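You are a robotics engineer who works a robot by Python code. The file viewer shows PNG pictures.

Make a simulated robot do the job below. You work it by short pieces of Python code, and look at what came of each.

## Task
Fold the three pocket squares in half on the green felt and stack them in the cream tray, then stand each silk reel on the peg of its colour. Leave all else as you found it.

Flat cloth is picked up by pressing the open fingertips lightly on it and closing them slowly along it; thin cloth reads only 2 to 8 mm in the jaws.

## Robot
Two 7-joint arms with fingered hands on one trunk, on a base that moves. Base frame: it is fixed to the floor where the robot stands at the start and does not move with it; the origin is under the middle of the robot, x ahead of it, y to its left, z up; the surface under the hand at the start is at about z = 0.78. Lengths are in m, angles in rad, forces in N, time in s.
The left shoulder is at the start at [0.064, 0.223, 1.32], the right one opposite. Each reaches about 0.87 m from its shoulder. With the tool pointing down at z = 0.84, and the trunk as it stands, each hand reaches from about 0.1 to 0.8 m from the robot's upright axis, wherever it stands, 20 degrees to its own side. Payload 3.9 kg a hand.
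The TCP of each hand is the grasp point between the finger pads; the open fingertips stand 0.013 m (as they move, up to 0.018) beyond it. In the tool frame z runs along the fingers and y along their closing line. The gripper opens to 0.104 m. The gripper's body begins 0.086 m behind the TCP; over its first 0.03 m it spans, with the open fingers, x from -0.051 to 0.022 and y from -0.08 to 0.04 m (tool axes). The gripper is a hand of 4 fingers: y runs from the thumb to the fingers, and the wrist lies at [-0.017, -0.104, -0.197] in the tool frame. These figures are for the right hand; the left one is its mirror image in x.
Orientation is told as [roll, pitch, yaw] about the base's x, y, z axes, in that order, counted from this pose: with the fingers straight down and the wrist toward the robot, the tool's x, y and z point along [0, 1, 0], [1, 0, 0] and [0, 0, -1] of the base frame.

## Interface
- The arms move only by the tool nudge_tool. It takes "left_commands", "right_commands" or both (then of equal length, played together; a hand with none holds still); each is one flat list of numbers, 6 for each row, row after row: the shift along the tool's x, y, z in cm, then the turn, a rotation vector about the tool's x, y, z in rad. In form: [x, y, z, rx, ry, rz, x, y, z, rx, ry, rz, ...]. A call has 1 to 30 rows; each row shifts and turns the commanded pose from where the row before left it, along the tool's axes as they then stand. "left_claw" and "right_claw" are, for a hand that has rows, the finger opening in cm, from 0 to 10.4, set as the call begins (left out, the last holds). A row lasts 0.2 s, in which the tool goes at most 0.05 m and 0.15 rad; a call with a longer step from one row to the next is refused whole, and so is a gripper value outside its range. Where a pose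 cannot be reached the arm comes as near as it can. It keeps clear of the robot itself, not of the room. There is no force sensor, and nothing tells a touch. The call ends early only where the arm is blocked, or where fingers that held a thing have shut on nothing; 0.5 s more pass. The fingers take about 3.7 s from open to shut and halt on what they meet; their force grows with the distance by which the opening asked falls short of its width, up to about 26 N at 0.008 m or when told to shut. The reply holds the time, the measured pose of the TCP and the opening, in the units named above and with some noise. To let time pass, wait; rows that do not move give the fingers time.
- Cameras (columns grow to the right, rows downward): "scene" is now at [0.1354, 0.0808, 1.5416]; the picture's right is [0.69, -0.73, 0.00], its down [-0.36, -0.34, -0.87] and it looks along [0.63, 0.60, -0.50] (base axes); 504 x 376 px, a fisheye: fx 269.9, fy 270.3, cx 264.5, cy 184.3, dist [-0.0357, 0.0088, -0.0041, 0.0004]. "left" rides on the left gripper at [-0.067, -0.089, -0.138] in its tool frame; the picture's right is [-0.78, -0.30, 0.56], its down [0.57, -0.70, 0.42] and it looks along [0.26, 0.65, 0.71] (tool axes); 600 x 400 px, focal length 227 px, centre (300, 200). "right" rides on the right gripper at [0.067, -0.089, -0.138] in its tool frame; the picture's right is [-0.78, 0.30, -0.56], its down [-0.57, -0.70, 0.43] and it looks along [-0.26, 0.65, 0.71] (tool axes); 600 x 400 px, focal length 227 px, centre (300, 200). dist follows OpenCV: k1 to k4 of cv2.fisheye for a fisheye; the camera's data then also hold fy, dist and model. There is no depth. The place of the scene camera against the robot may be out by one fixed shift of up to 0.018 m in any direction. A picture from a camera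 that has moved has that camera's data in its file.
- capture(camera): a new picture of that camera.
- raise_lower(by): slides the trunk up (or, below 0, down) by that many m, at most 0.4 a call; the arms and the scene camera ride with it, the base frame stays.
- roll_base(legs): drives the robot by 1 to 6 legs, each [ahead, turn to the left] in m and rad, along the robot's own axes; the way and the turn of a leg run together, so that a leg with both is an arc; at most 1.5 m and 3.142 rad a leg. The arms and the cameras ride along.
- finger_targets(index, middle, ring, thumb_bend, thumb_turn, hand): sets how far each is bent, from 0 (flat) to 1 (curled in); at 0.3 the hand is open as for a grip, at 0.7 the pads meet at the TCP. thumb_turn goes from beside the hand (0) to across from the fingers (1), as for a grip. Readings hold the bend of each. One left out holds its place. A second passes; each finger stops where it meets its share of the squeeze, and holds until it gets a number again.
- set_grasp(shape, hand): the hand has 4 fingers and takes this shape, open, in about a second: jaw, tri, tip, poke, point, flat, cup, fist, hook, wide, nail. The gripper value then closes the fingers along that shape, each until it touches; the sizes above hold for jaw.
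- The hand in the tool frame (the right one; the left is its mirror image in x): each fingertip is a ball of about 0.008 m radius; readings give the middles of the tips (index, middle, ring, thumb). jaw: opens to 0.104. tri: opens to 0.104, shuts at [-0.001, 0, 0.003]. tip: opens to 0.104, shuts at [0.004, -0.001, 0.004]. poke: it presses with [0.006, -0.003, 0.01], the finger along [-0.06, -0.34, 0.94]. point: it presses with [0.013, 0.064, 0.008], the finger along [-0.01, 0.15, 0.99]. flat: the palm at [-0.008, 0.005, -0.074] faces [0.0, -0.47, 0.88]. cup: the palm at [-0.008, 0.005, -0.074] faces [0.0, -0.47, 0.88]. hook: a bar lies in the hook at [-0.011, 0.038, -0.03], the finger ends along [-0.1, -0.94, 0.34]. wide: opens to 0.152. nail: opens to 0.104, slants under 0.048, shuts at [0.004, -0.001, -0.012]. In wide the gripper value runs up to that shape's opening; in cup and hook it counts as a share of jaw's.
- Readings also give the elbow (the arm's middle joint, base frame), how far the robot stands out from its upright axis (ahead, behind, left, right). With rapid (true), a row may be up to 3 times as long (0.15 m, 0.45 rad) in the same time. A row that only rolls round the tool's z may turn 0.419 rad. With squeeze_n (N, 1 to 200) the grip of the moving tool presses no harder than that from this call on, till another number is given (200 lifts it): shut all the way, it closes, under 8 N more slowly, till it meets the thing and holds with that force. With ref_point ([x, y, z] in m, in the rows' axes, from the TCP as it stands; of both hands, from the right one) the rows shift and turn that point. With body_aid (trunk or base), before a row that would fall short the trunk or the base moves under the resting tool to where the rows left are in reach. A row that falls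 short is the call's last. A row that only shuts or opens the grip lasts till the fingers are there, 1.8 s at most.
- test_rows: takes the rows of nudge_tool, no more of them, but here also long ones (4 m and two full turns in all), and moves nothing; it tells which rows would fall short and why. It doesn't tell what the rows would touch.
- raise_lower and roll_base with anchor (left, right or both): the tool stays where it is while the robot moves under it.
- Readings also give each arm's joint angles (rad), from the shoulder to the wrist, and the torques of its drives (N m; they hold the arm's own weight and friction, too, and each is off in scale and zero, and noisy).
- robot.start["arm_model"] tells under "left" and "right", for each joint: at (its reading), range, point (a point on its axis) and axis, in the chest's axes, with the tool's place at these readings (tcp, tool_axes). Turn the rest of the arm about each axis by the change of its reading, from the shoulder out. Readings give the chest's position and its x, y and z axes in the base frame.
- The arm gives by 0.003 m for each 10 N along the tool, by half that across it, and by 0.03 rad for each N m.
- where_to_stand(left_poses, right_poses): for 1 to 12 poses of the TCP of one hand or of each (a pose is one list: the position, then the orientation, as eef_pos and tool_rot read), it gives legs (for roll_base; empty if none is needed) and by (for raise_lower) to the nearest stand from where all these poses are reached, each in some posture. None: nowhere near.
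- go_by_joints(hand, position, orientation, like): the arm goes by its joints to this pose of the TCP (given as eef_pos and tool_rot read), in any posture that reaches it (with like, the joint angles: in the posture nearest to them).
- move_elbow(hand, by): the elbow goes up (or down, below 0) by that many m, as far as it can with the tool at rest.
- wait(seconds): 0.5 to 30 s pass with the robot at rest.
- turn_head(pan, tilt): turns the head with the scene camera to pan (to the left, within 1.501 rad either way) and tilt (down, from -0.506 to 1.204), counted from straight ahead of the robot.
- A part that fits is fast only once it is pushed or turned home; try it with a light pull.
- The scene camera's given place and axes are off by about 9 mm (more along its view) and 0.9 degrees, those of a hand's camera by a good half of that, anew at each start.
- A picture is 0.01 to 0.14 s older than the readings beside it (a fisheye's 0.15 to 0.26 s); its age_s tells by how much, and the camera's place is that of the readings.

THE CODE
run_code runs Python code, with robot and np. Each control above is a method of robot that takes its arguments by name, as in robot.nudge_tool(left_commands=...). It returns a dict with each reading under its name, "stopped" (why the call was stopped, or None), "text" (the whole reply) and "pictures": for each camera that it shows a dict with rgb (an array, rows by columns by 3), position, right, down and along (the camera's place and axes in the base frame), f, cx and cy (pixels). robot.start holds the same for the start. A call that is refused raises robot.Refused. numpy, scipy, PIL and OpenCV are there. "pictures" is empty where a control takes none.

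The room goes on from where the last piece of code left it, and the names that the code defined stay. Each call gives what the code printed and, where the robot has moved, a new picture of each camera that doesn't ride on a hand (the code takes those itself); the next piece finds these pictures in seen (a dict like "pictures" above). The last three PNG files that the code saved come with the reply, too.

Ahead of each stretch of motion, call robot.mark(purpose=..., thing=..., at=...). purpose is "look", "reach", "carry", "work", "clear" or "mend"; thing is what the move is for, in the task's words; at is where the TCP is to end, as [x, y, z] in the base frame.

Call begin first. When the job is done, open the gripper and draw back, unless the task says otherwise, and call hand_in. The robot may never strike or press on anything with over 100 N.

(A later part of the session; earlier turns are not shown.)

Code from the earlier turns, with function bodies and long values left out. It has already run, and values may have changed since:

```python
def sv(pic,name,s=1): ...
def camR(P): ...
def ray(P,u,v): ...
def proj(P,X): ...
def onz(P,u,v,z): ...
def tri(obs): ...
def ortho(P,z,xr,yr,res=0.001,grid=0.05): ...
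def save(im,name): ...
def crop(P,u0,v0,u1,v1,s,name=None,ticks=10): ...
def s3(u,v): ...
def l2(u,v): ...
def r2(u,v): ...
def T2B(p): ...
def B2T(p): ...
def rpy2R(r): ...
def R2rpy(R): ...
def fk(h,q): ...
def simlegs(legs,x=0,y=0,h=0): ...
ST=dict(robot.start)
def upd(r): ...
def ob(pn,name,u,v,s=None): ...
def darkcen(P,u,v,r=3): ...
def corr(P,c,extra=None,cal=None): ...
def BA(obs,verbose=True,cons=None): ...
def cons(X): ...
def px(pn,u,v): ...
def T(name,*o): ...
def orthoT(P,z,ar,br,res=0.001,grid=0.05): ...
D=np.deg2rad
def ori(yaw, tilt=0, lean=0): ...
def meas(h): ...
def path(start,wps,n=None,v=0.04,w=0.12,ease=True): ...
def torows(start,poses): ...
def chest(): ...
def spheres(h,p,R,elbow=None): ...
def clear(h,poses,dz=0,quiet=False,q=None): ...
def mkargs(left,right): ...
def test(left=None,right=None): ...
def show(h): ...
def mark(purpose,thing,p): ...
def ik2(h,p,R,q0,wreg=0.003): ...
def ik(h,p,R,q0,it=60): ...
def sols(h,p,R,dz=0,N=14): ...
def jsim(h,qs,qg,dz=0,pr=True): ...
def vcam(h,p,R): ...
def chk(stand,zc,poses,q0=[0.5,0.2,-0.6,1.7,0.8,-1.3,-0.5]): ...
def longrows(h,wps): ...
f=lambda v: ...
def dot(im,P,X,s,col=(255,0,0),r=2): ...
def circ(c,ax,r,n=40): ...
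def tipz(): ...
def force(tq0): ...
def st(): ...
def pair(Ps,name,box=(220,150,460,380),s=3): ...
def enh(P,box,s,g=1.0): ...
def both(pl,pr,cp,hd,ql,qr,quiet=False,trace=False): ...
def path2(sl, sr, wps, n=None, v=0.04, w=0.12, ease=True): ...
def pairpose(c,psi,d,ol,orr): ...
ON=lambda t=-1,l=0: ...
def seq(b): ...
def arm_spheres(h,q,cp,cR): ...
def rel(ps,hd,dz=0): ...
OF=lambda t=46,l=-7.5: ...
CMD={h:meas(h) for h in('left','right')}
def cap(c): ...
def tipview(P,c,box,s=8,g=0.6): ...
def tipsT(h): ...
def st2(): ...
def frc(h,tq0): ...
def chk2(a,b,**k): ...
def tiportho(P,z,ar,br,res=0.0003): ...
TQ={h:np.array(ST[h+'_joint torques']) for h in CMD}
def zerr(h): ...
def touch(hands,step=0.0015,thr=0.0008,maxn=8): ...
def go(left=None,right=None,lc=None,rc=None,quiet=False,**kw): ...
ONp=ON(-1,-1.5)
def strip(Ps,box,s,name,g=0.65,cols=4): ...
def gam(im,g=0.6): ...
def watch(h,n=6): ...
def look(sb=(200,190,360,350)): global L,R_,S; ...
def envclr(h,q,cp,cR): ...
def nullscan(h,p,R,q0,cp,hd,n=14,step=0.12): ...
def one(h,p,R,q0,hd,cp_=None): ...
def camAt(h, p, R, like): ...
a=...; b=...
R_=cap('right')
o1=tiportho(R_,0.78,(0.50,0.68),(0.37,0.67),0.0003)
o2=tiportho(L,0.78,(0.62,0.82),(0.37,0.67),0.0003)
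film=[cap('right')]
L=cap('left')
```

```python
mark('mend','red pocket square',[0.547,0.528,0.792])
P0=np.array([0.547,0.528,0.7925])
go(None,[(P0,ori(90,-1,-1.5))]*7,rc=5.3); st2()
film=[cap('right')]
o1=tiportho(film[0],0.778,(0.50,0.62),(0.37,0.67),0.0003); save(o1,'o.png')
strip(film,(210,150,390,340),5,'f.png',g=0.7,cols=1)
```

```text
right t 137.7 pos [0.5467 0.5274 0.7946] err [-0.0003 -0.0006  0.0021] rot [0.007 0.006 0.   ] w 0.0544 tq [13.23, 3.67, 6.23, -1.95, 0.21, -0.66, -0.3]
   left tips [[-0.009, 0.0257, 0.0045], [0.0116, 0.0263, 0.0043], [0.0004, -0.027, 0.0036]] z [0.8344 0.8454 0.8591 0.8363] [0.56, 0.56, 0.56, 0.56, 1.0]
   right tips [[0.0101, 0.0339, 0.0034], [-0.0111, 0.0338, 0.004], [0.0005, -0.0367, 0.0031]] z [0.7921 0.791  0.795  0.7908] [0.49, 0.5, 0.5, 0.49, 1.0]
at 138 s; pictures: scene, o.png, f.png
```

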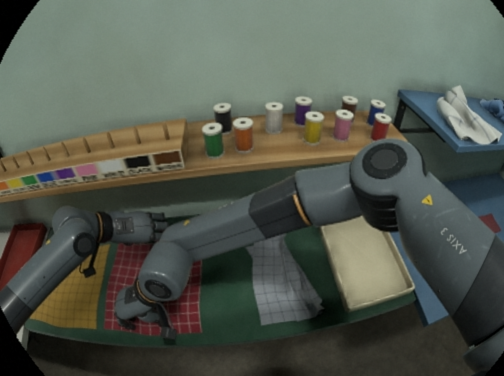

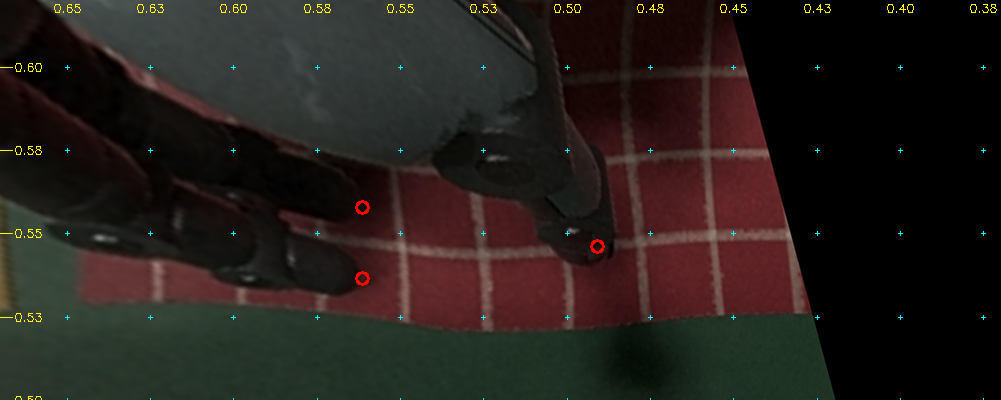

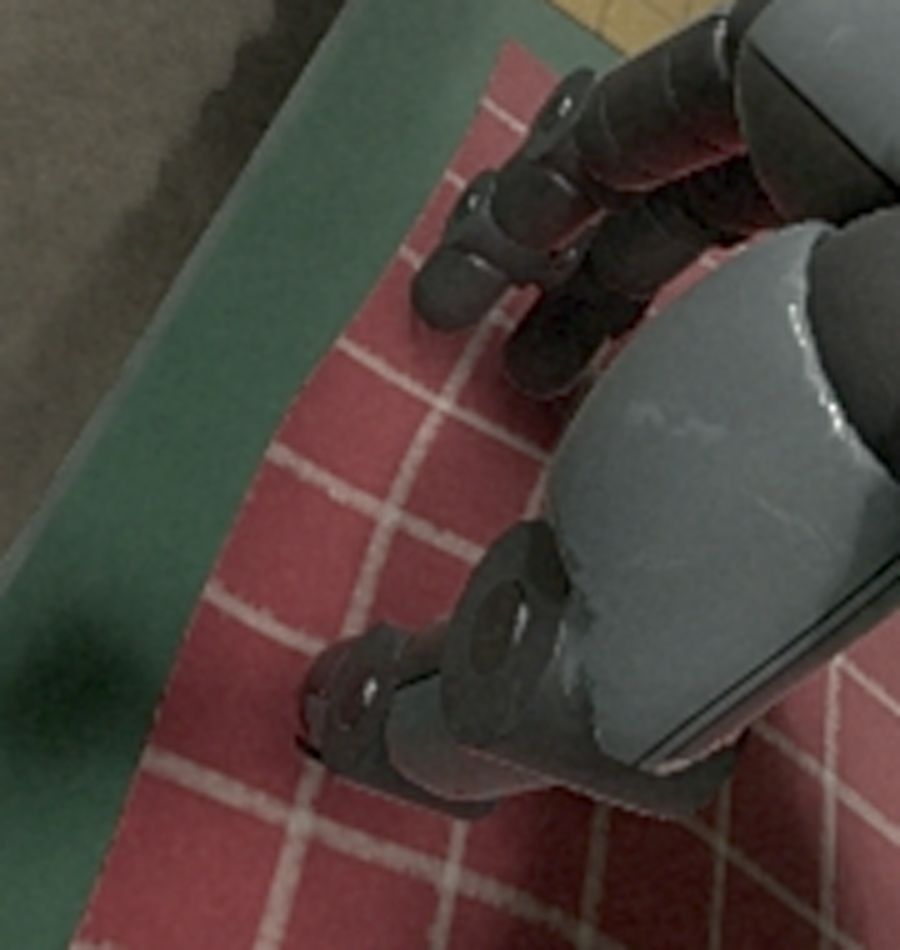

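```python
Rn=ori(90,0.5,-0.6)
mark('work','red pocket square',[0.547,0.528,0.792])
def tp(h): 
    print(ST['time'],'w',ST[h+'_grip_width'],np.array(ST[h+'_fingertips'])[[0,1,3],1:].round(4).tolist(),'z',tipsT(h)[[0,1,3],2],'F',frc(h,TQ[h]).round(1),'p',meas(h)[0])
film=[]
for w in (4.9,4.5,4.1):
    go(None,[(np.array([0.547,0.528,0.792]),Rn)],rc=w,quiet=True); tp('right'); film.append(cap('right'))
strip(film,(230,160,370,320),4,'f.png',g=0.7,cols=3)
```

```text
138.4 w 0.0512 [[0.0304, 0.0036], [0.0325, 0.004], [-0.0363, 0.003]] z [0.7909 0.7906 0.7912] F [-2.7 -2.8  7.2] p [0.5478 0.5265 0.7944]
STOPPED stopped in row 1 (right hand): the held thing left the tool; the commanded pose is now the measured one
139.6 w 0.0482 [[0.0304, 0.0045], [0.0305, 0.004], [-0.0364, 0.0029]] z [0.7905 0.7911 0.7914] F [-0.1  2.2 -0.2] p [0.5485 0.5296 0.7947]
140.5 w 0.0462 [[0.0304, 0.0045], [0.0305, 0.004], [-0.0325, 0.002]] z [0.7896 0.7902 0.7918] F [ 0.8 -1.8  6.8] p [0.5474 0.5276 0.794 ]
at 141 s; pictures: scene, f.png
```

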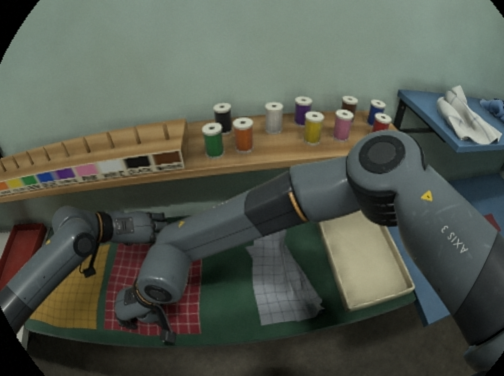

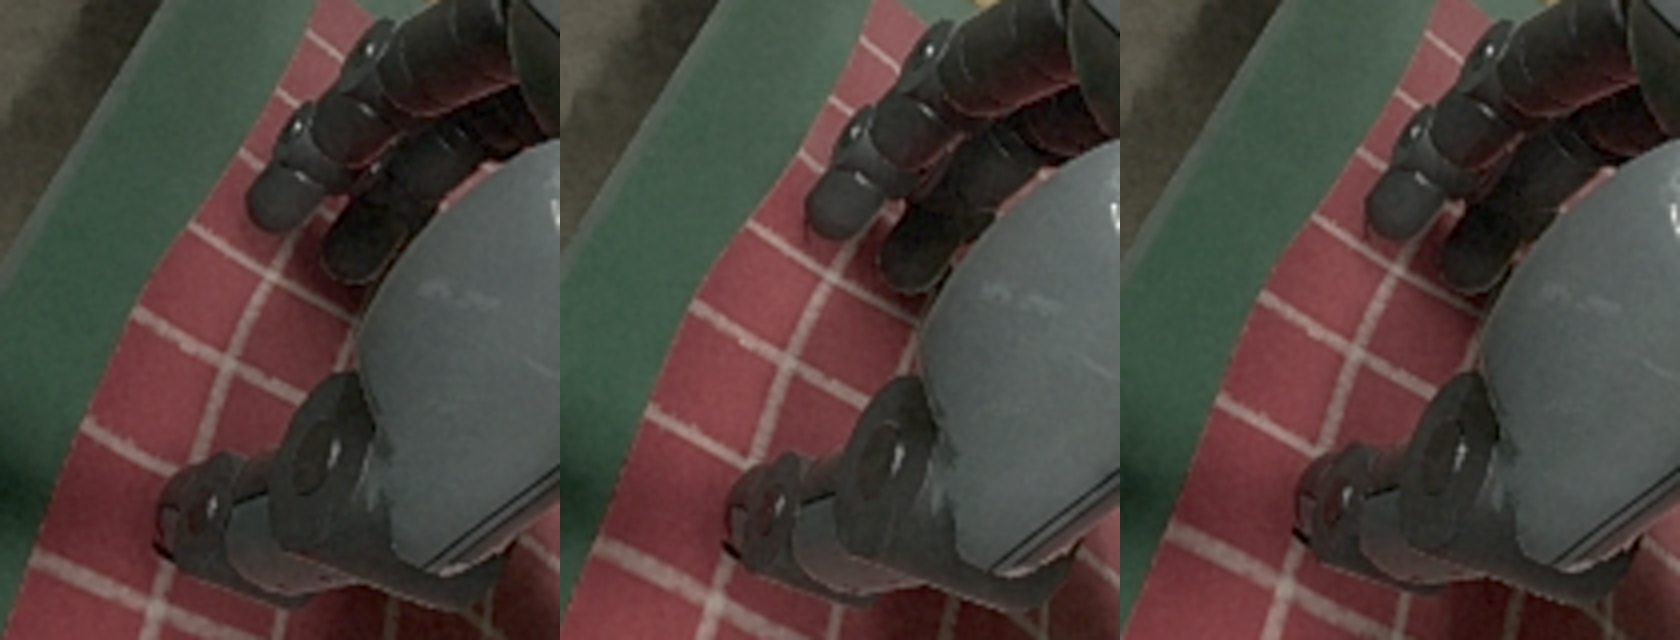

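```python
film=[]
for w in (3.5,2.9,2.3):
    go(None,[(np.array([0.547,0.528,0.792]),Rn)],rc=w,quiet=True); tp('right'); film.append(cap('right'))
strip(film,(230,160,370,320),4,'f.png',g=0.7,cols=3)
```

```text
145.7 w 0.0448 [[0.0304, 0.0045], [0.0305, 0.004], [-0.0306, 0.0027]] z [0.7896 0.7903 0.7913] F [ 0.8 -1.9  6.6] p [0.5472 0.5275 0.7941]
150.9 w 0.0446 [[0.0307, 0.0035], [0.0305, 0.004], [-0.0306, 0.0027]] z [0.7909 0.7906 0.7915] F [ 0.5 -2.4  7.2] p [0.5475 0.5277 0.7943]
156.1 w 0.0444 [[0.03, 0.0047], [0.0305, 0.004], [-0.0306, 0.0027]] z [0.7898 0.7906 0.7916] F [ 0.4 -2.   7.3] p [0.5474 0.5277 0.7944]
at 156 s; pictures: scene, f.png
```

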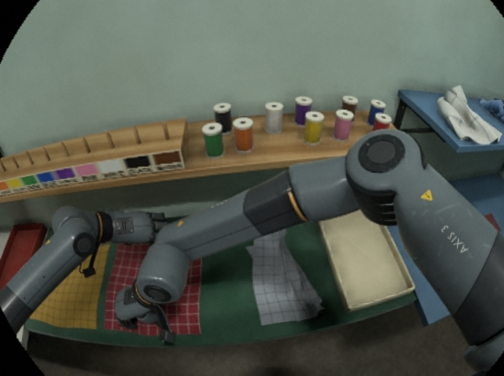

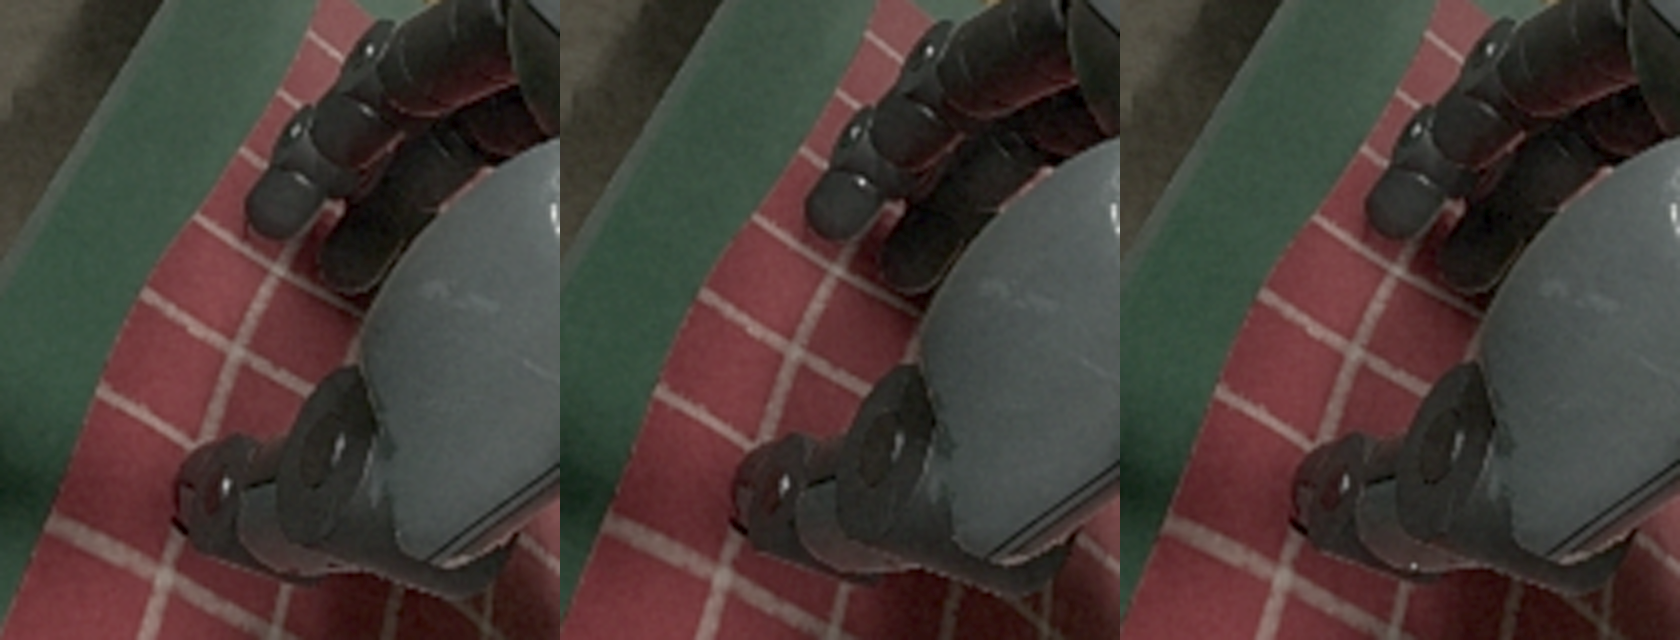

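```python
film=[]
go(None,[(np.array([0.547,0.528,0.7942]),Rn)]*2,quiet=True); tp('right'); film.append(cap('right'))
upd(robot.wait(seconds=0.5)); tp('right'); film.append(cap('right'))
strip(film,(230,160,370,320),4,'f.png',g=0.7,cols=2)
```

```text
156.7 w 0.045 [[0.03, 0.0047], [0.0305, 0.004], [-0.0296, 0.0036]] z [0.7895 0.7903 0.7903] F [0.8 1.4 0.5] p [0.5471 0.5277 0.7941]
157.2 w 0.045 [[0.03, 0.0047], [0.0305, 0.004], [-0.0302, 0.0021]] z [0.7897 0.7906 0.792 ] F [0.5 0.7 0.6] p [0.547  0.5276 0.7943]
at 157 s; pictures: scene, f.png
```

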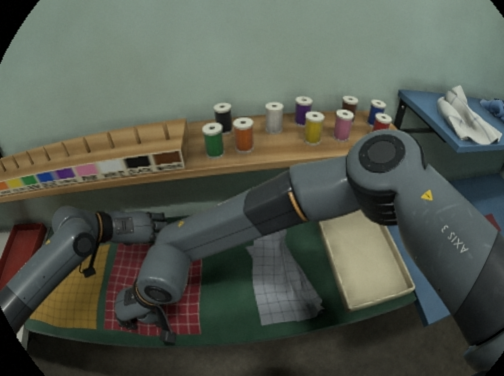

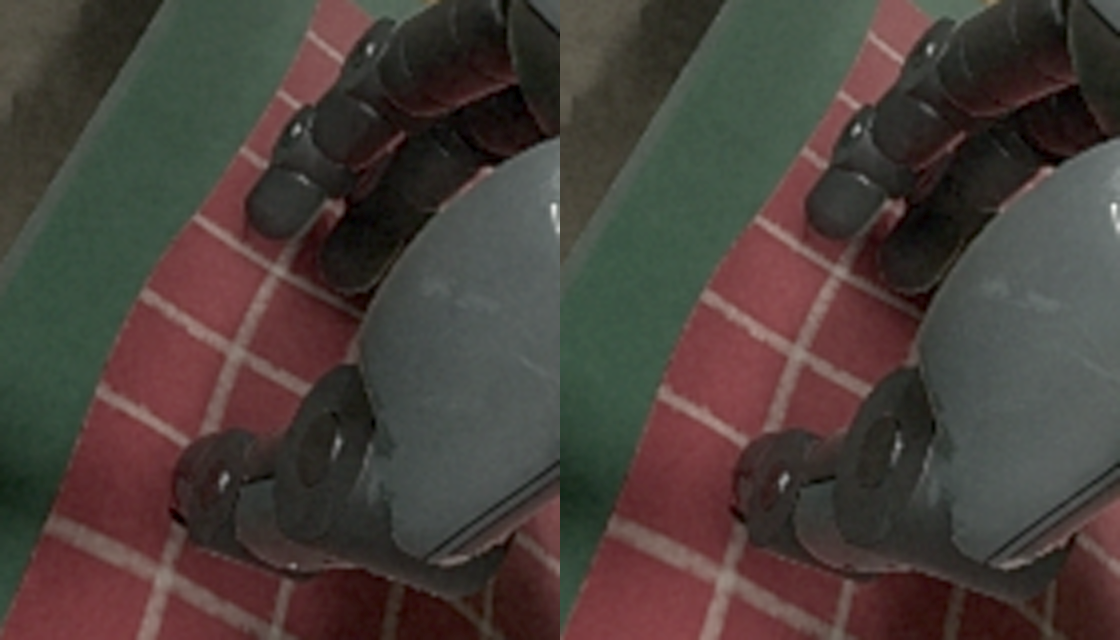

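```python
film=[]
go(None,[(np.array([0.547,0.528,0.7932]),Rn)]*2,rc=0,quiet=True); tp('right'); film.append(cap('right'))
upd(robot.wait(seconds=0.5)); tp('right'); film.append(cap('right'))
strip(film,(230,160,370,320),4,'f.png',g=0.7,cols=2)
```

```text
157.9 w 0.0448 [[0.03, 0.0047], [0.0305, 0.004], [-0.0302, 0.0021]] z [0.7899 0.7908 0.7922] F [-0.6 -0.8  5. ] p [0.5462 0.5283 0.7945]
158.4 w 0.0452 [[0.03, 0.0047], [0.0305, 0.004], [-0.0302, 0.0021]] z [0.7898 0.7907 0.7921] F [-0.6 -0.5  4.7] p [0.5462 0.5284 0.7944]
at 158 s; pictures: scene, f.png
```

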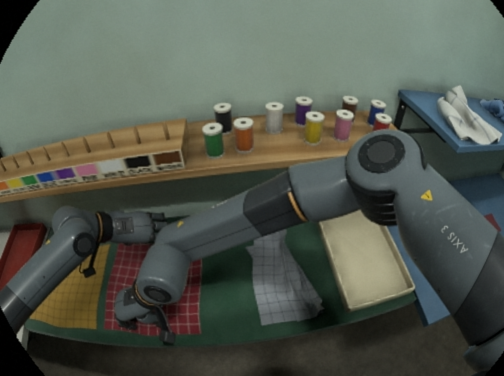

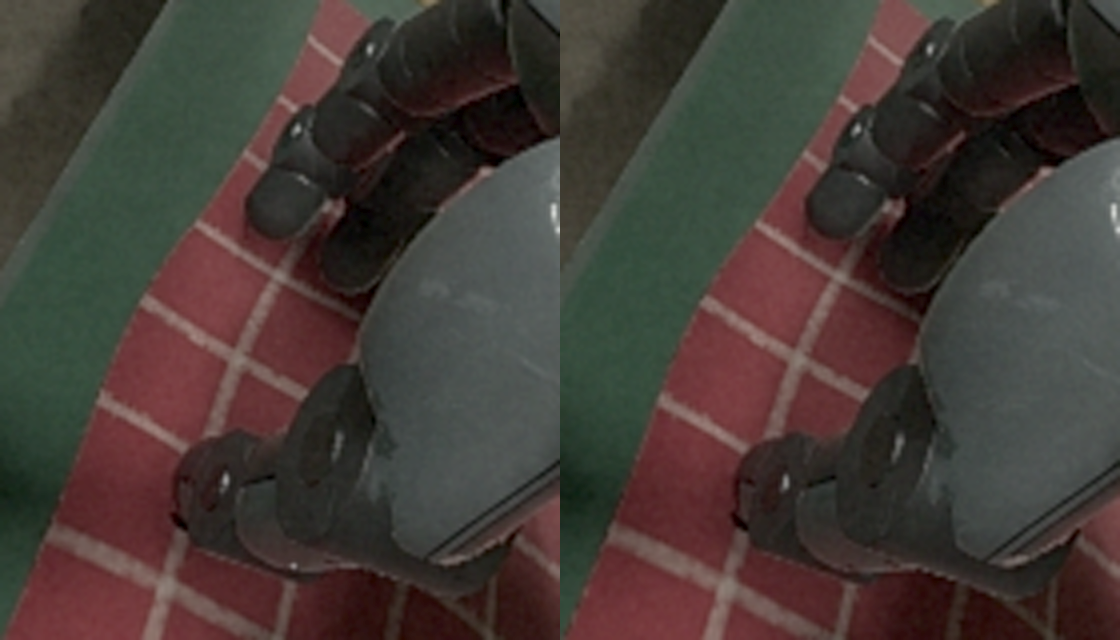

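```python
film=[]
go(None,[(np.array([0.547,0.528,0.7935]),Rn)],rc=4.9,quiet=True); tp('right'); film.append(cap('right'))
go(None,[(np.array([0.547,0.528,0.7932]),Rn)]*2,rc=0,quiet=True); tp('right'); film.append(cap('right'))
upd(robot.wait(seconds=0.5)); tp('right'); film.append(cap('right'))
strip(film,(230,160,370,320),4,'f.png',g=0.7,cols=3)
```

```text
159.1 w 0.0484 [[0.0321, 0.0037], [0.032, 0.0039], [-0.0311, 0.003]] z [0.7906 0.7906 0.7908] F [-0.8  1.4  3.8] p [0.5461 0.5292 0.7941]
163.1 w 0.0 [[0.0024, 0.0029], [-0.0009, 0.0024], [-0.0046, 0.0017]] z [0.7906 0.7912 0.7918] F [-0.6 -1.2  2.2] p [0.5469 0.5272 0.7935]
163.6 w 0.0 [[0.0024, 0.0029], [-0.0009, 0.0024], [-0.0046, 0.0017]] z [0.7906 0.7912 0.7918] F [-0.8 -0.6  1.8] p [0.5468 0.5273 0.7935]
at 164 s; pictures: scene, f.png
```

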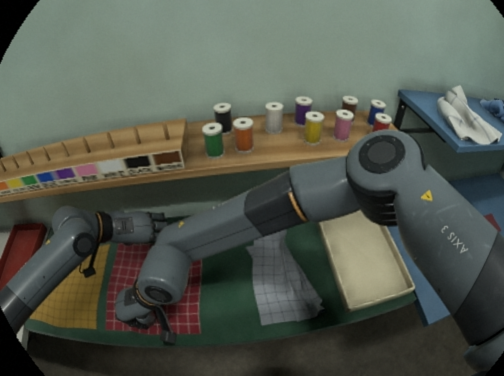

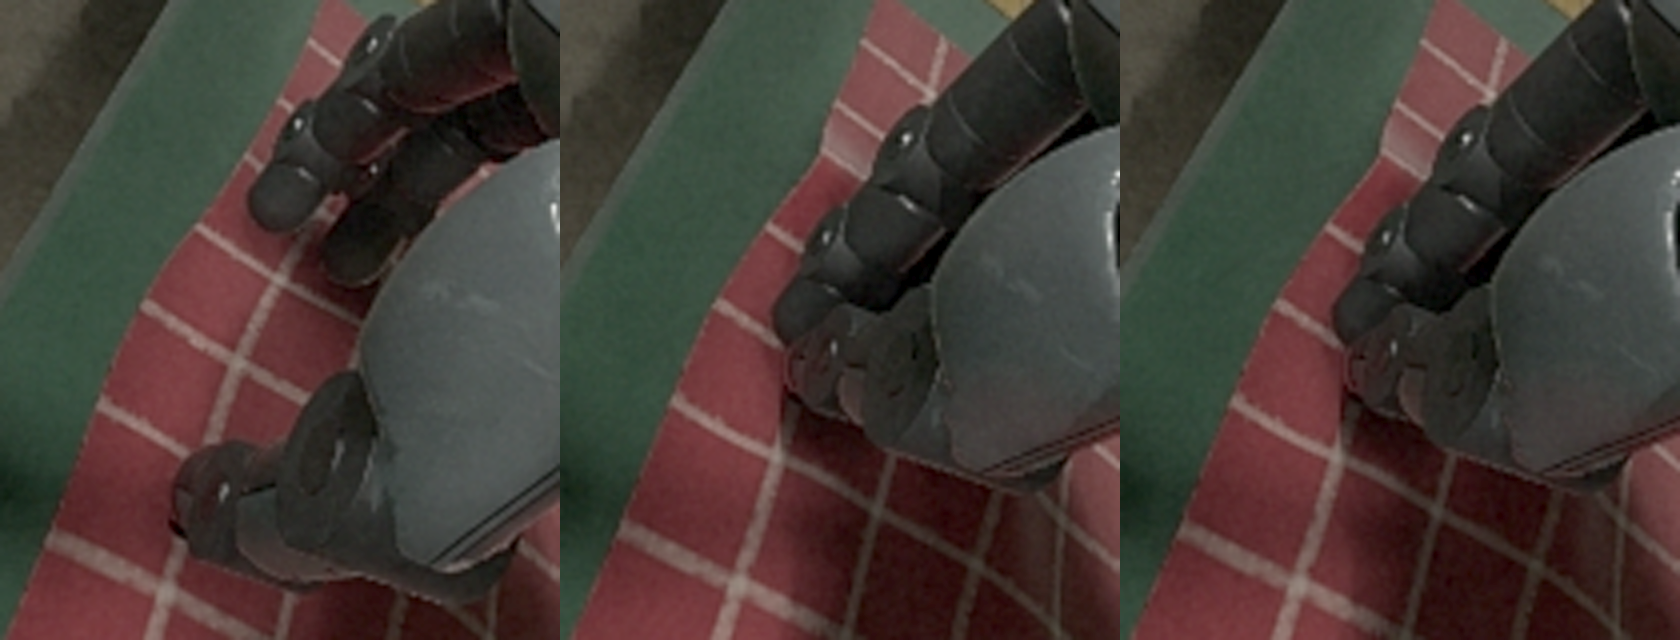

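```python
S=cap('scene'); L=cap('left'); R_=cap('right')
im=crop(L,300,0,600,400,3,None); save(gam(im,0.7),'l.png')
crop(S,90,230,220,350,7,'s.png')
o1=tiportho(R_,0.778,(0.50,0.72),(0.37,0.67),0.0003); save(gam(o1,0.7),'o.png')
```

```text
at 164 s; pictures: l.png, s.png, o.png
```

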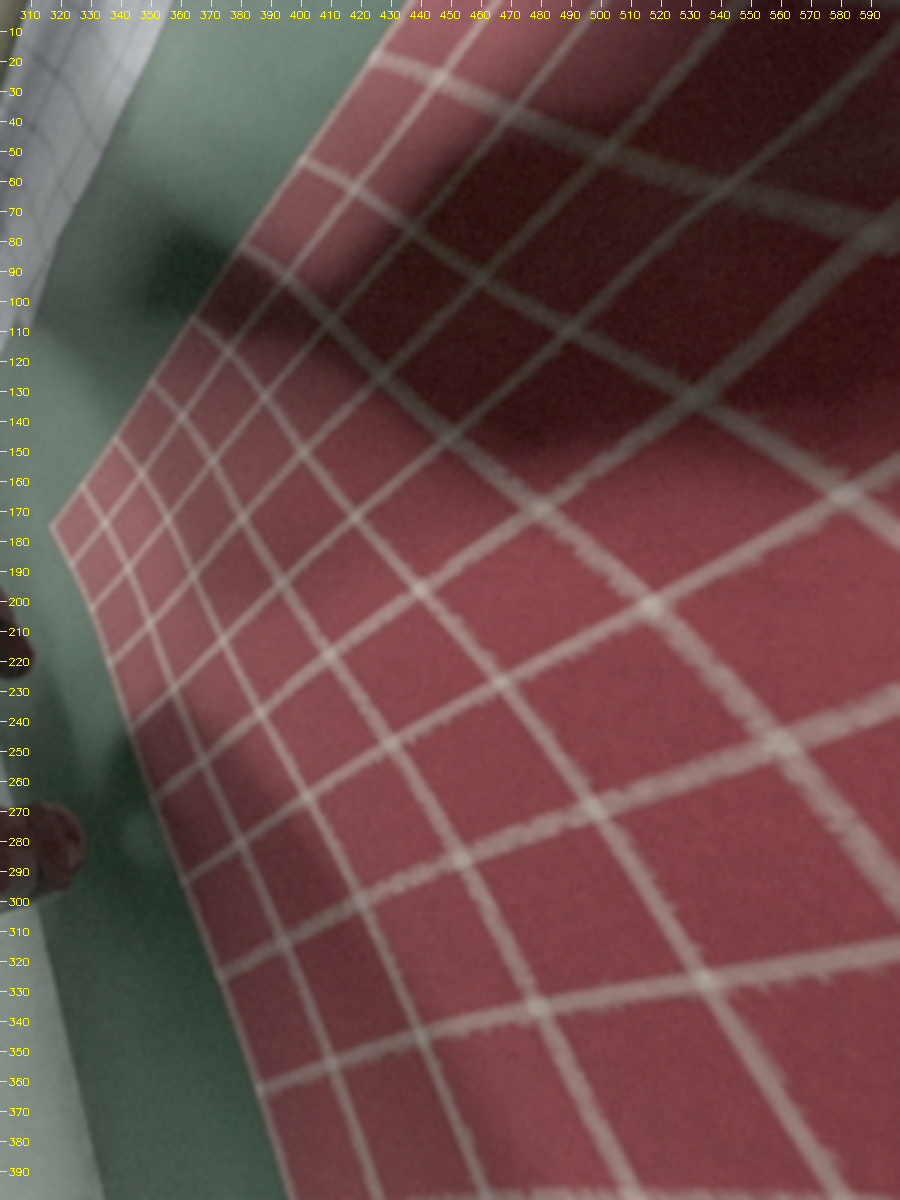

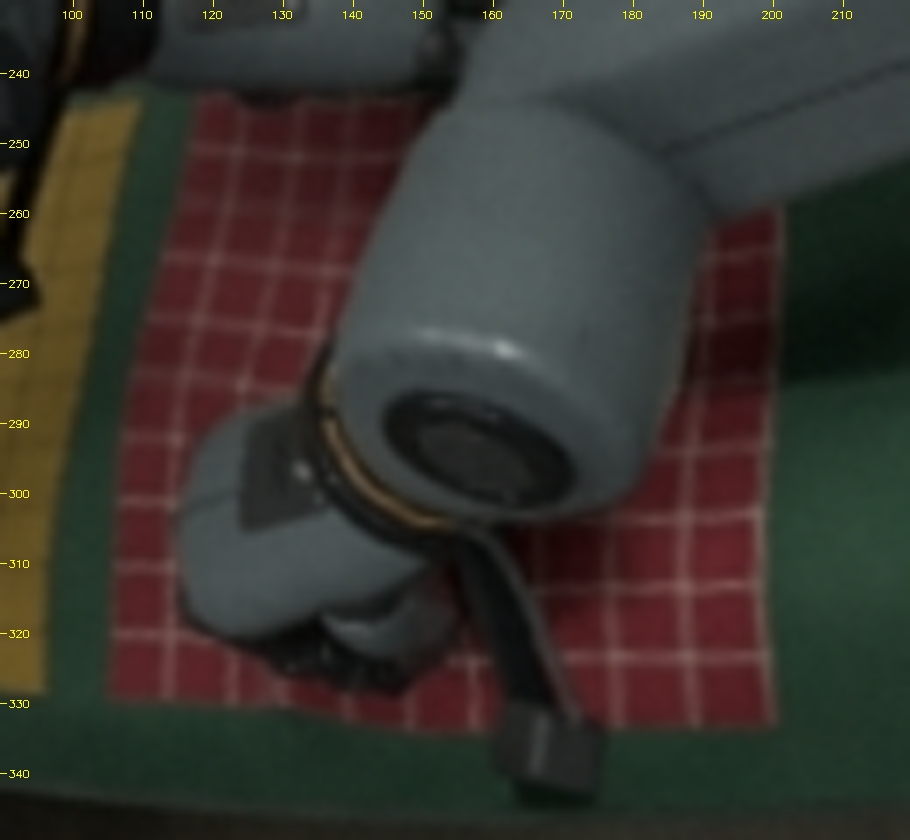

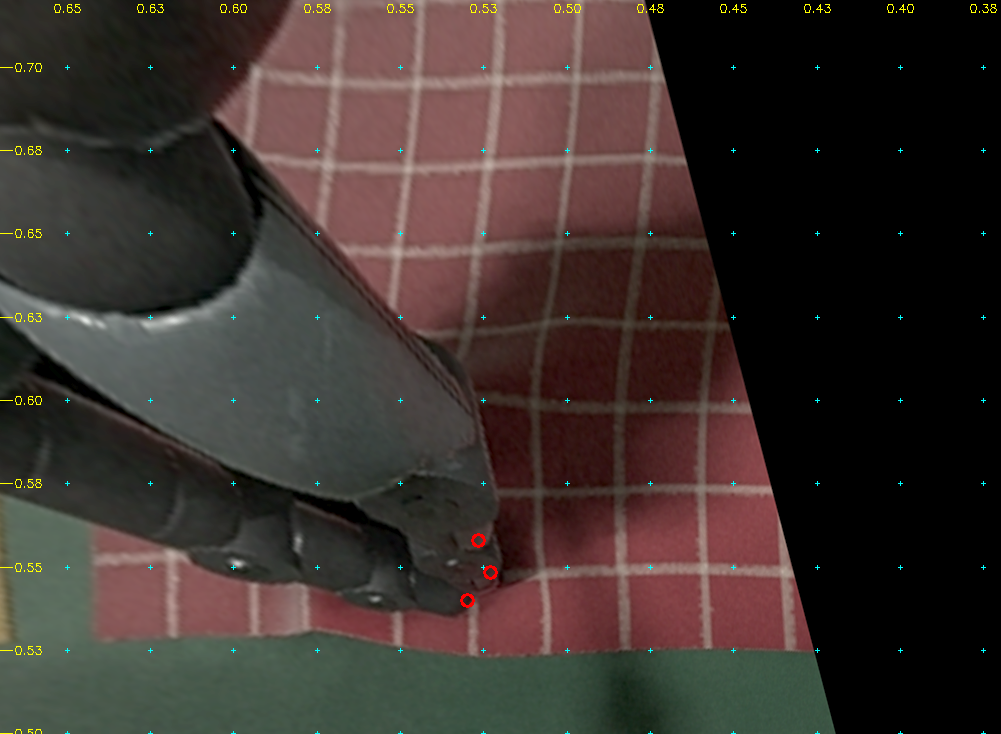

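```python
mark('mend','red pocket square',[0.5535,0.5285,0.792])
Rn=ori(78,0.5,-0.7)
Pn=np.array([0.5535,0.5285,0.80])
ps=path(CMD['right'],[(CMD['right'][0]+[0,0,0.006],CMD['right'][1]),(Pn,Rn)],n=5)
go(None,ps[:1])
go(None,ps[1:]+[ps[-1]]*3,rc=5.0); st2()
R_=cap('right'); o1=tiportho(R_,0.778,(0.50,0.62),(0.42,0.66),0.0002); save(gam(o1,0.7),'o.png')
print(tipsT('right'))
```

```text
right t 164.3 pos [0.5463 0.5277 0.7989] err [-0.0007 -0.0003 -0.0004] rot [ 0.001 -0.    -0.004] w 0.0 tq [14.61, 4.51, 8.84, -0.85, 0.99, -0.61, -0.04]
STOPPED stopped in row 5 (right hand): the arm was blocked (arm near the robot's body); the commanded pose is now the measured one
right t 167.7 pos [0.5497 0.5251 0.8   ] err [0. 0. 0.] rot [0. 0. 0.] w 0.0486 tq [13.72, 8.74, 6.39, -3.89, 0.55, -0.72, -0.03]
   left tips [[-0.009, 0.0257, 0.0045], [0.0116, 0.0263, 0.0043], [0.0004, -0.027, 0.0036]] z [0.836  0.847  0.8607 0.8379] [0.56, 0.56, 0.56, 0.56, 1.0]
   right tips [[0.0102, 0.0336, 0.0035], [-0.0106, 0.033, 0.0036], [0.0003, -0.0342, 0.0023]] z [0.7963 0.7963 0.7998 0.7979] [0.51, 0.51, 0.51, 0.53, 1.0]
[[0.5447 0.5598 0.7963]
 [0.5652 0.5561 0.7963]
 [0.5864 0.5531 0.7998]
 [0.5443 0.4913 0.7979]]
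at 168 s; pictures: scene, o.png
```

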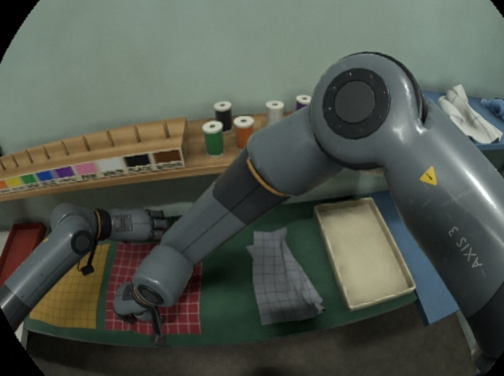

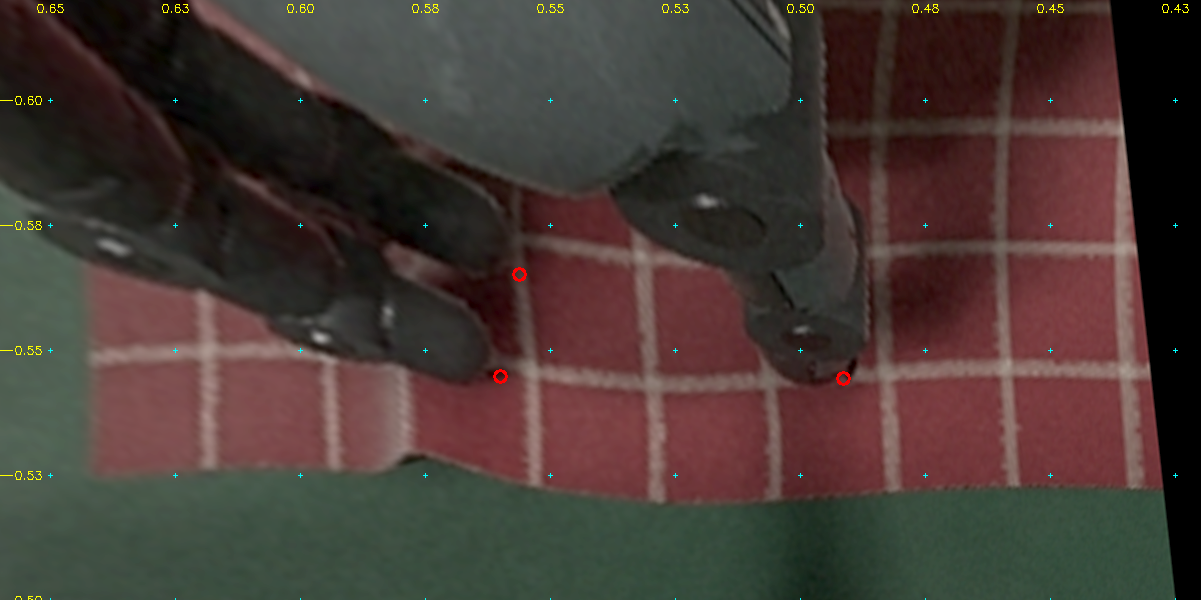

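```python
print(ST['right_joint angles'],B2T(ST['right_elbow']),chest()[0],ST['robot x, y, heading'])
print({k:v for k,v in ST.items() if 'allow' in k})
cp,cR=chest(); hd=np.degrees(np.arctan2(cR[1,0],cR[0,0])); print(hd)
q=np.array(ST['right_joint angles']); print(envclr('right',q,cp,cR)); print((cp+fk('right',q)[2]@cR.T).round(3))
for o in nullscan('right',[0.55,0.528,0.795],ori(78,0.5,-0.7),q,cp,hd,n=12,step=0.25): print(o)
```

```text
[2.005, -0.007, -2.1, 1.525, -0.721, 0.052, 2.808] [0.5386 0.1757 1.239 ] [0.2178 0.3059 1.1494] [0.1342, 0.354, 0.097]
{"right joints allow a turn about the tool's z of": [0.0, -1.222], "left joints allow a turn about the tool's z of": [2.094, -0.873]}
-9.118757295438263
(0.079, 'fore', 'shelf')
[[0.262 0.143 1.149]
 [0.271 0.08  1.177]
 [0.351 0.103 1.203]
 [0.539 0.175 1.239]
 [0.579 0.25  1.165]
 [0.551 0.42  0.998]
 [0.556 0.453 0.954]]
(-11, array([0.527, 0.071, 1.025]), (0.129, 'fore', 'shelf'), array([ 1.13,  0.14, -1.57,  1.81,  0.73, -0.86,  0.54]), 0.0)
(-10, array([0.544, 0.076, 1.063]), (0.11, 'fore', 'shelf'), array([ 1.28,  0.15, -1.66,  1.81,  0.75, -0.76,  0.68]), 0.0)
(-9, array([0.555, 0.087, 1.101]), (0.103, 'fore', 'shelf'), array([ 1.43,  0.15, -1.75,  1.81,  0.75, -0.65,  0.82]), 0.0)
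(-8, array([0.56 , 0.101, 1.136]), (0.109, 'fore', 'shelf'), array([ 1.56,  0.14, -1.84,  1.81,  0.73, -0.54,  0.98]), 0.0)
(-7, array([0.561, 0.117, 1.167]), (0.116, 'fore', 'shelf'), array([ 1.68,  0.11, -1.92,  1.79,  0.67, -0.44,  1.15]), 0.0)
(-6, array([0.557, 0.133, 1.191]), (0.12, 'fore', 'shelf'), array([ 1.78,  0.08, -1.99,  1.78,  0.57, -0.35,  1.35]), 0.0)
(-5, array([0.553, 0.147, 1.209]), (0.12, 'fore', 'shelf'), array([ 1.86,  0.05, -2.05,  1.75,  0.44, -0.28,  1.55]), 0.0)
(-4, array([0.548, 0.159, 1.222]), (0.117, 'fore', 'shelf'), array([ 1.92,  0.03, -2.09,  1.72,  0.29, -0.22,  1.76]), 0.0)
(-3, array([0.543, 0.168, 1.23 ]), (0.113, 'fore', 'shelf'), array([ 1.97,  0.01, -2.12,  1.69,  0.13, -0.18,  1.97]), 0.0)
(-2, array([0.54 , 0.175, 1.236]), (0.107, 'fore', 'shelf'), array([ 2.  , -0.01, -2.14,  1.66, -0.04, -0.14,  2.17]), 0.0)
(-1, array([0.536, 0.181, 1.241]), (0.1, 'fore', 'shelf'), array([ 2.03, -0.03, -2.16,  1.62, -0.22, -0.11,  2.39]), 0.0001)
(0, array([0.533, 0.187, 1.245]), (0.093, 'fore', 'shelf'), array([ 2.05, -0.04, -2.16,  1.57, -0.48, -0.06,  2.66]), 0.0002)
(1, array([0.533, 0.187, 1.245]), (0.093, 'fore', 'shelf'), array([ 2.05, -0.04, -2.16,  1.57, -0.49, -0.06,  2.67]), 0.0002)
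(2, array([0.533, 0.187, 1.245]), (0.092, 'fore', 'shelf'), array([ 2.05, -0.04, -2.16,  1.57, -0.49, -0.06,  2.68]), 0.0002)
(3, array([0.533, 0.187, 1.245]), (0.092, 'fore', 'shelf'), array([ 2.05, -0.04, -2.15,  1.57, -0.5 , -0.06,  2.69]), 0.0002)
(4, array([0.533, 0.187, 1.245]), (0.092, 'fore', 'shelf'), array([ 2.05, -0.04, -2.15,  1.57, -0.5 , -0.06,  2.69]), 0.0002)
(5, array([0.533, 0.187, 1.245]), (0.092, 'fore', 'shelf'), array([ 2.05, -0.04, -2.15,  1.57, -0.51, -0.06,  2.7 ]), 0.0002)
(6, array([0.533, 0.187, 1.245]), (0.092, 'fore', 'shelf'), array([ 2.05, -0.04, -2.15,  1.57, -0.51, -0.06,  2.7 ]), 0.0002)
(7, array([0.533, 0.187, 1.245]), (0.092, 'fore', 'shelf'), array([ 2.05, -0.04, -2.15,  1.56, -0.51, -0.06,  2.71]), 0.0002)
(8, array([0.533, 0.187, 1.245]), (0.092, 'fore', 'shelf'), array([ 2.05, -0.04, -2.15,  1.56, -0.52, -0.06,  2.71]), 0.0002)
(9, array([0.533, 0.188, 1.245]), (0.091, 'fore', 'shelf'), array([ 2.05, -0.04, -2.15,  1.56, -0.52, -0.06,  2.71]), 0.0002)
(10, array([0.533, 0.188, 1.245]), (0.091, 'fore', 'shelf'), array([ 2.05, -0.04, -2.15,  1.56, -0.52, -0.06,  2.71]), 0.0002)
(11, array([0.533, 0.188, 1.245]), (0.091, 'fore', 'shelf'), array([ 2.05, -0.04, -2.15,  1.56, -0.52, -0.06,  2.71]), 0.0002)
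at 168 s; pictures: none, as the robot has not moved
```

```python
qn=[1.43,0.15,-1.75,1.81,0.75,-0.65,0.82]
Rn=ori(78,0.5,-0.7)
sl=CMD['left']; sr=(np.array([0.55,0.528,0.795]),Rn)
wp=[(([0.705,0.517,0.815],ori(-82,12,1.3)),([0.497,0.528,0.797],Rn)),(([0.705,0.517,0.797],ori(-80,1.3,1.3)),([0.497,0.528,0.797],Rn)),
    (([0.70,0.517,0.83],ori(-82,16,1.3)),([0.492,0.528,0.83],Rn)),(([0.72,0.517,0.90],ori(-84,36,1.3)),([0.512,0.528,0.90],Rn)),
    (([0.76,0.41,0.80],ori(-84,25,1.3)),([0.552,0.41,0.80],Rn)),(([0.76,0.35,0.915],ori(-84,46,1.3)),([0.552,0.35,0.915],Rn)),(([0.775,0.06,0.91],ori(-84,46,1.3)),([0.567,0.06,0.91],Rn)),(([0.775,-0.05,0.805],ori(-84,40,1.3)),([0.567,-0.05,0.805],Rn))]
ql=ST['left_joint angles']; qr=qn; s1,s2=sl,sr
for w_ in wp:
    a,b=path2(s1,s2,[w_],v=0.03,ease=False); print(w_[0][0],end=' '); ql,qr=both(a,b,cp,D(hd),ql,qr); s1,s2=a[-1],b[-1]
```

```text
[0.705, 0.517, 0.815] {'env': (0.017, 2, 'left', 'wrist', 'shelf'), 'pair': (0.047, 0, 'cam', 'kn'), 'ik': (0.0, 2, 'right'), 'marg': (0.29, 0, 'left', 4), 'swmin': (0.387, 0, 'left'), 'swmax': (0.461, 0, 'right')} 
   ql [-0.21  1.24 -0.08  2.2   1.54 -0.92 -0.93] qr [ 1.37  0.13 -1.76  1.92  0.61 -0.76  0.94]
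[0.705, 0.517, 0.797] {'env': (0.012, 1, 'left', 'housing', 'shelf'), 'pair': (0.069, 0, 'cam', 'kn'), 'ik': (0.0, 1, 'right'), 'marg': (0.37, 0, 'left', 4), 'swmin': (0.409, 0, 'left'), 'swmax': (0.442, 1, 'right')} 
   ql [-0.05  1.21 -0.19  2.07  1.62 -1.04 -0.86] qr [ 1.37  0.13 -1.76  1.92  0.61 -0.76  0.94]
[0.7, 0.517, 0.83] {'env': (0.012, 0, 'left', 'wrist', 'shelf'), 'pair': (0.045, 2, 'cam', 'kn'), 'ik': (0.0, 2, 'right'), 'marg': (0.24, 2, 'left', 4), 'swmin': (0.375, 2, 'left'), 'swmax': (0.437, 0, 'right')} 
   ql [-0.3   1.27  0.    2.27  1.51 -0.85 -0.93] qr [ 1.43  0.16 -1.71  1.99  0.68 -0.81  0.94]
[0.72, 0.517, 0.9] {'env': (0.031, 0, 'left', 'wrist', 'shelf'), 'pair': (0.025, 2, 'cam', 'kn'), 'ik': (0.0, 2, 'right'), 'marg': (0.08, 2, 'left', 4), 'swmin': (0.331, 2, 'left'), 'swmax': (0.424, 0, 'right')} 
   ql [-0.51  1.22  0.24  2.44  1.36 -0.69 -1.02] qr [ 1.57  0.23 -1.56  2.05  0.9  -0.83  0.87]
[0.76, 0.41, 0.8] {'env': (0.022, 3, 'left', 'wrist', 'shelf'), 'pair': (0.027, 0, 'cam', 'kn'), 'ik': (0.0, 5, 'right'), 'marg': (0.11, 0, 'left', 4), 'swmin': (0.338, 0, 'left'), 'swmax': (0.412, 0, 'right')} 
   ql [ 0.1   1.03 -0.48  2.16  1.01 -0.78 -0.72] qr [ 1.35  0.55 -1.79  2.14  0.66 -0.62  0.74]
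[0.76, 0.35, 0.915] {'env': (0.018, 4, 'left', 'palm3', 'shelf'), 'pair': (0.024, 4, 'housing', 'kn'), 'ik': (0.0, 4, 'right'), 'marg': (0.07, 4, 'right', 4), 'swmin': (0.32, 4, 'left'), 'swmax': (0.379, 0, 'left')} 
   ql [ 0.1   0.9  -0.49  2.39  0.48 -0.85 -0.54] qr [ 1.68  0.89 -1.75  2.44  1.03 -0.55  0.65]
[0.775, 0.06, 0.91] {'env': (0.009, 9, 'left', 'flange', 'shelf'), 'pair': (0.022, 3, 'housing', 'kn'), 'ik': (0.0032, 3, 'right'), 'marg': (0.03, 0, 'right', 4), 'swmin': (0.292, 4, 'right'), 'swmax': (0.47, 9, 'left')} 
   ql [ 0.67  0.13 -0.94  1.69  0.03 -1.02 -0.28] qr [ 1.6   1.77 -2.02  2.16 -0.78  0.74  1.74]
[0.775, -0.05, 0.805] {'env': (0.019, 0, 'left', 'flange', 'shelf'), 'pair': (0.029, 0, 'housing', 'kn'), 'ik': (0.0001, 5, 'left'), 'marg': (0.26, 5, 'left', 2), 'swmin': (0.331, 0, 'right'), 'swmax': (0.586, 5, 'left')} 
   ql [ 0.89 -0.15 -1.12  1.    0.03 -0.7   0.02] qr [ 1.13  1.71 -1.86  1.86 -0.57  0.76  1.23]
at 168 s; pictures: none, as the robot has not moved
```

```python
r=upd(robot.move_elbow(hand='right',by=-0.08)); print(ST['right_joint angles'],B2T(ST['right_elbow'])); show('right')
R_=cap('right'); o1=tiportho(R_,0.778,(0.50,0.62),(0.42,0.66),0.0002); save(gam(o1,0.7),'o.png')
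print(tipsT('right'))
```

```text
[2.005, -0.007, -2.098, 1.527, -0.723, 0.052, 2.81] [0.5386 0.1757 1.239 ]
right t 168.2 pos [0.55   0.5254 0.8003] err [0.0003 0.0002 0.0003] rot [0. 0. 0.] w 0.0488 tq [13.13, 8.68, 6.12, -3.99, 0.6, -0.64, -0.06]
[[0.5449 0.5601 0.7966]
 [0.5654 0.5564 0.7966]
 [0.5867 0.5533 0.8001]
 [0.5446 0.4916 0.7982]]
at 168 s; pictures: scene, o.png
```

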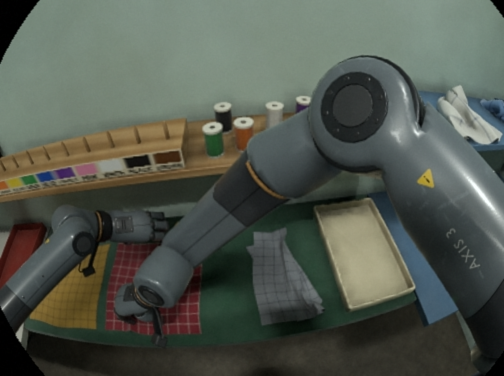

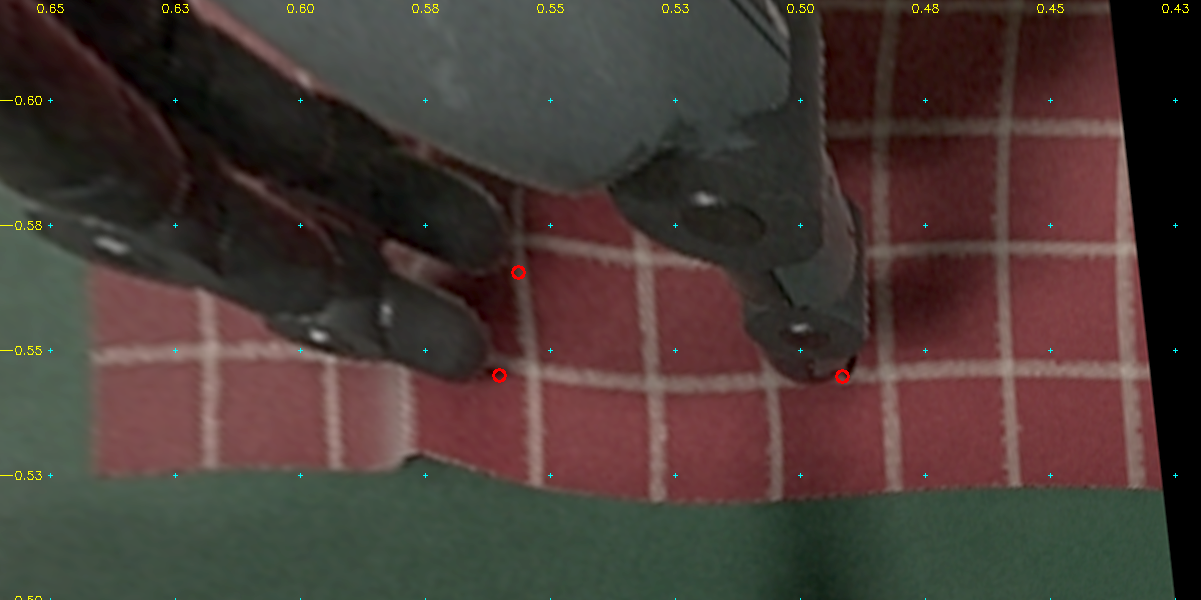

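```python
print(r['text'][:300]); print({k:v for k,v in r.items() if 'elbow' in k or 'stop' in k})
CMD['right']=meas('right')
p0,R0=CMD['right']
print(robot.test_rows(**mkargs(None,path(CMD['right'],[(p0+[0.003,0.003,-0.008],ori(80,0.5,-0.7))],n=2)))['text'])
print(robot.test_rows(**mkargs(None,path(CMD['right'],[(p0+[0.0,0.0,0.0],ori(60,0.5,-0.7))],n=4)))['text'])
```

```text
time: 168.2
left_eef_pos: [0.6031, 0.6912, 0.8423]
left_tool_rot: [0.551, -0.073, -1.24]
left_grip_width: 0.0362
left_shape: jaw
left_bend: [0.56, 0.56, 0.56, 0.56, 1.0]
left_fingertips: [[-0.009, 0.0257, 0.0045], [0.0116, 0.0263, 0.0043], [0.0324, 0.0256, 0.001], [0.0004, -0.027, 0.0036]]
left_join
{'stopped': None, 'left_elbow': [0.137, 0.8451, 1.038], 'right_elbow': [0.4769, 0.3059, 1.239]}
right hand would fall short: row 2 (row 2: the arm would meet the robot's body; short by 0.005 m and 0.017 rad; another posture of the arm reaches the last pose; with body_aid the robot looks for a place from which the rows are in reach)
right fingertips at the last pose, as now bent (base frame): [[0.389, 0.683, 0.789], [0.41, 0.684, 0.789], [0.431, 0.686, 0.793], [0.405, 0.617, 0.789]]
right hand would fall short: row 1, 2, 3, 4 (row 1: the arm would meet the robot's body; short by 0.0 m and 0.087 rad; another posture of the arm reaches the last pose; with body_aid the robot looks for a place from which the rows are in reach)
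right fingertips at the last pose, as now bent (base frame): [[0.399, 0.681, 0.797], [0.419, 0.676, 0.797], [0.439, 0.67, 0.801], [0.391, 0.614, 0.797]]
at 168 s; pictures: scene
```

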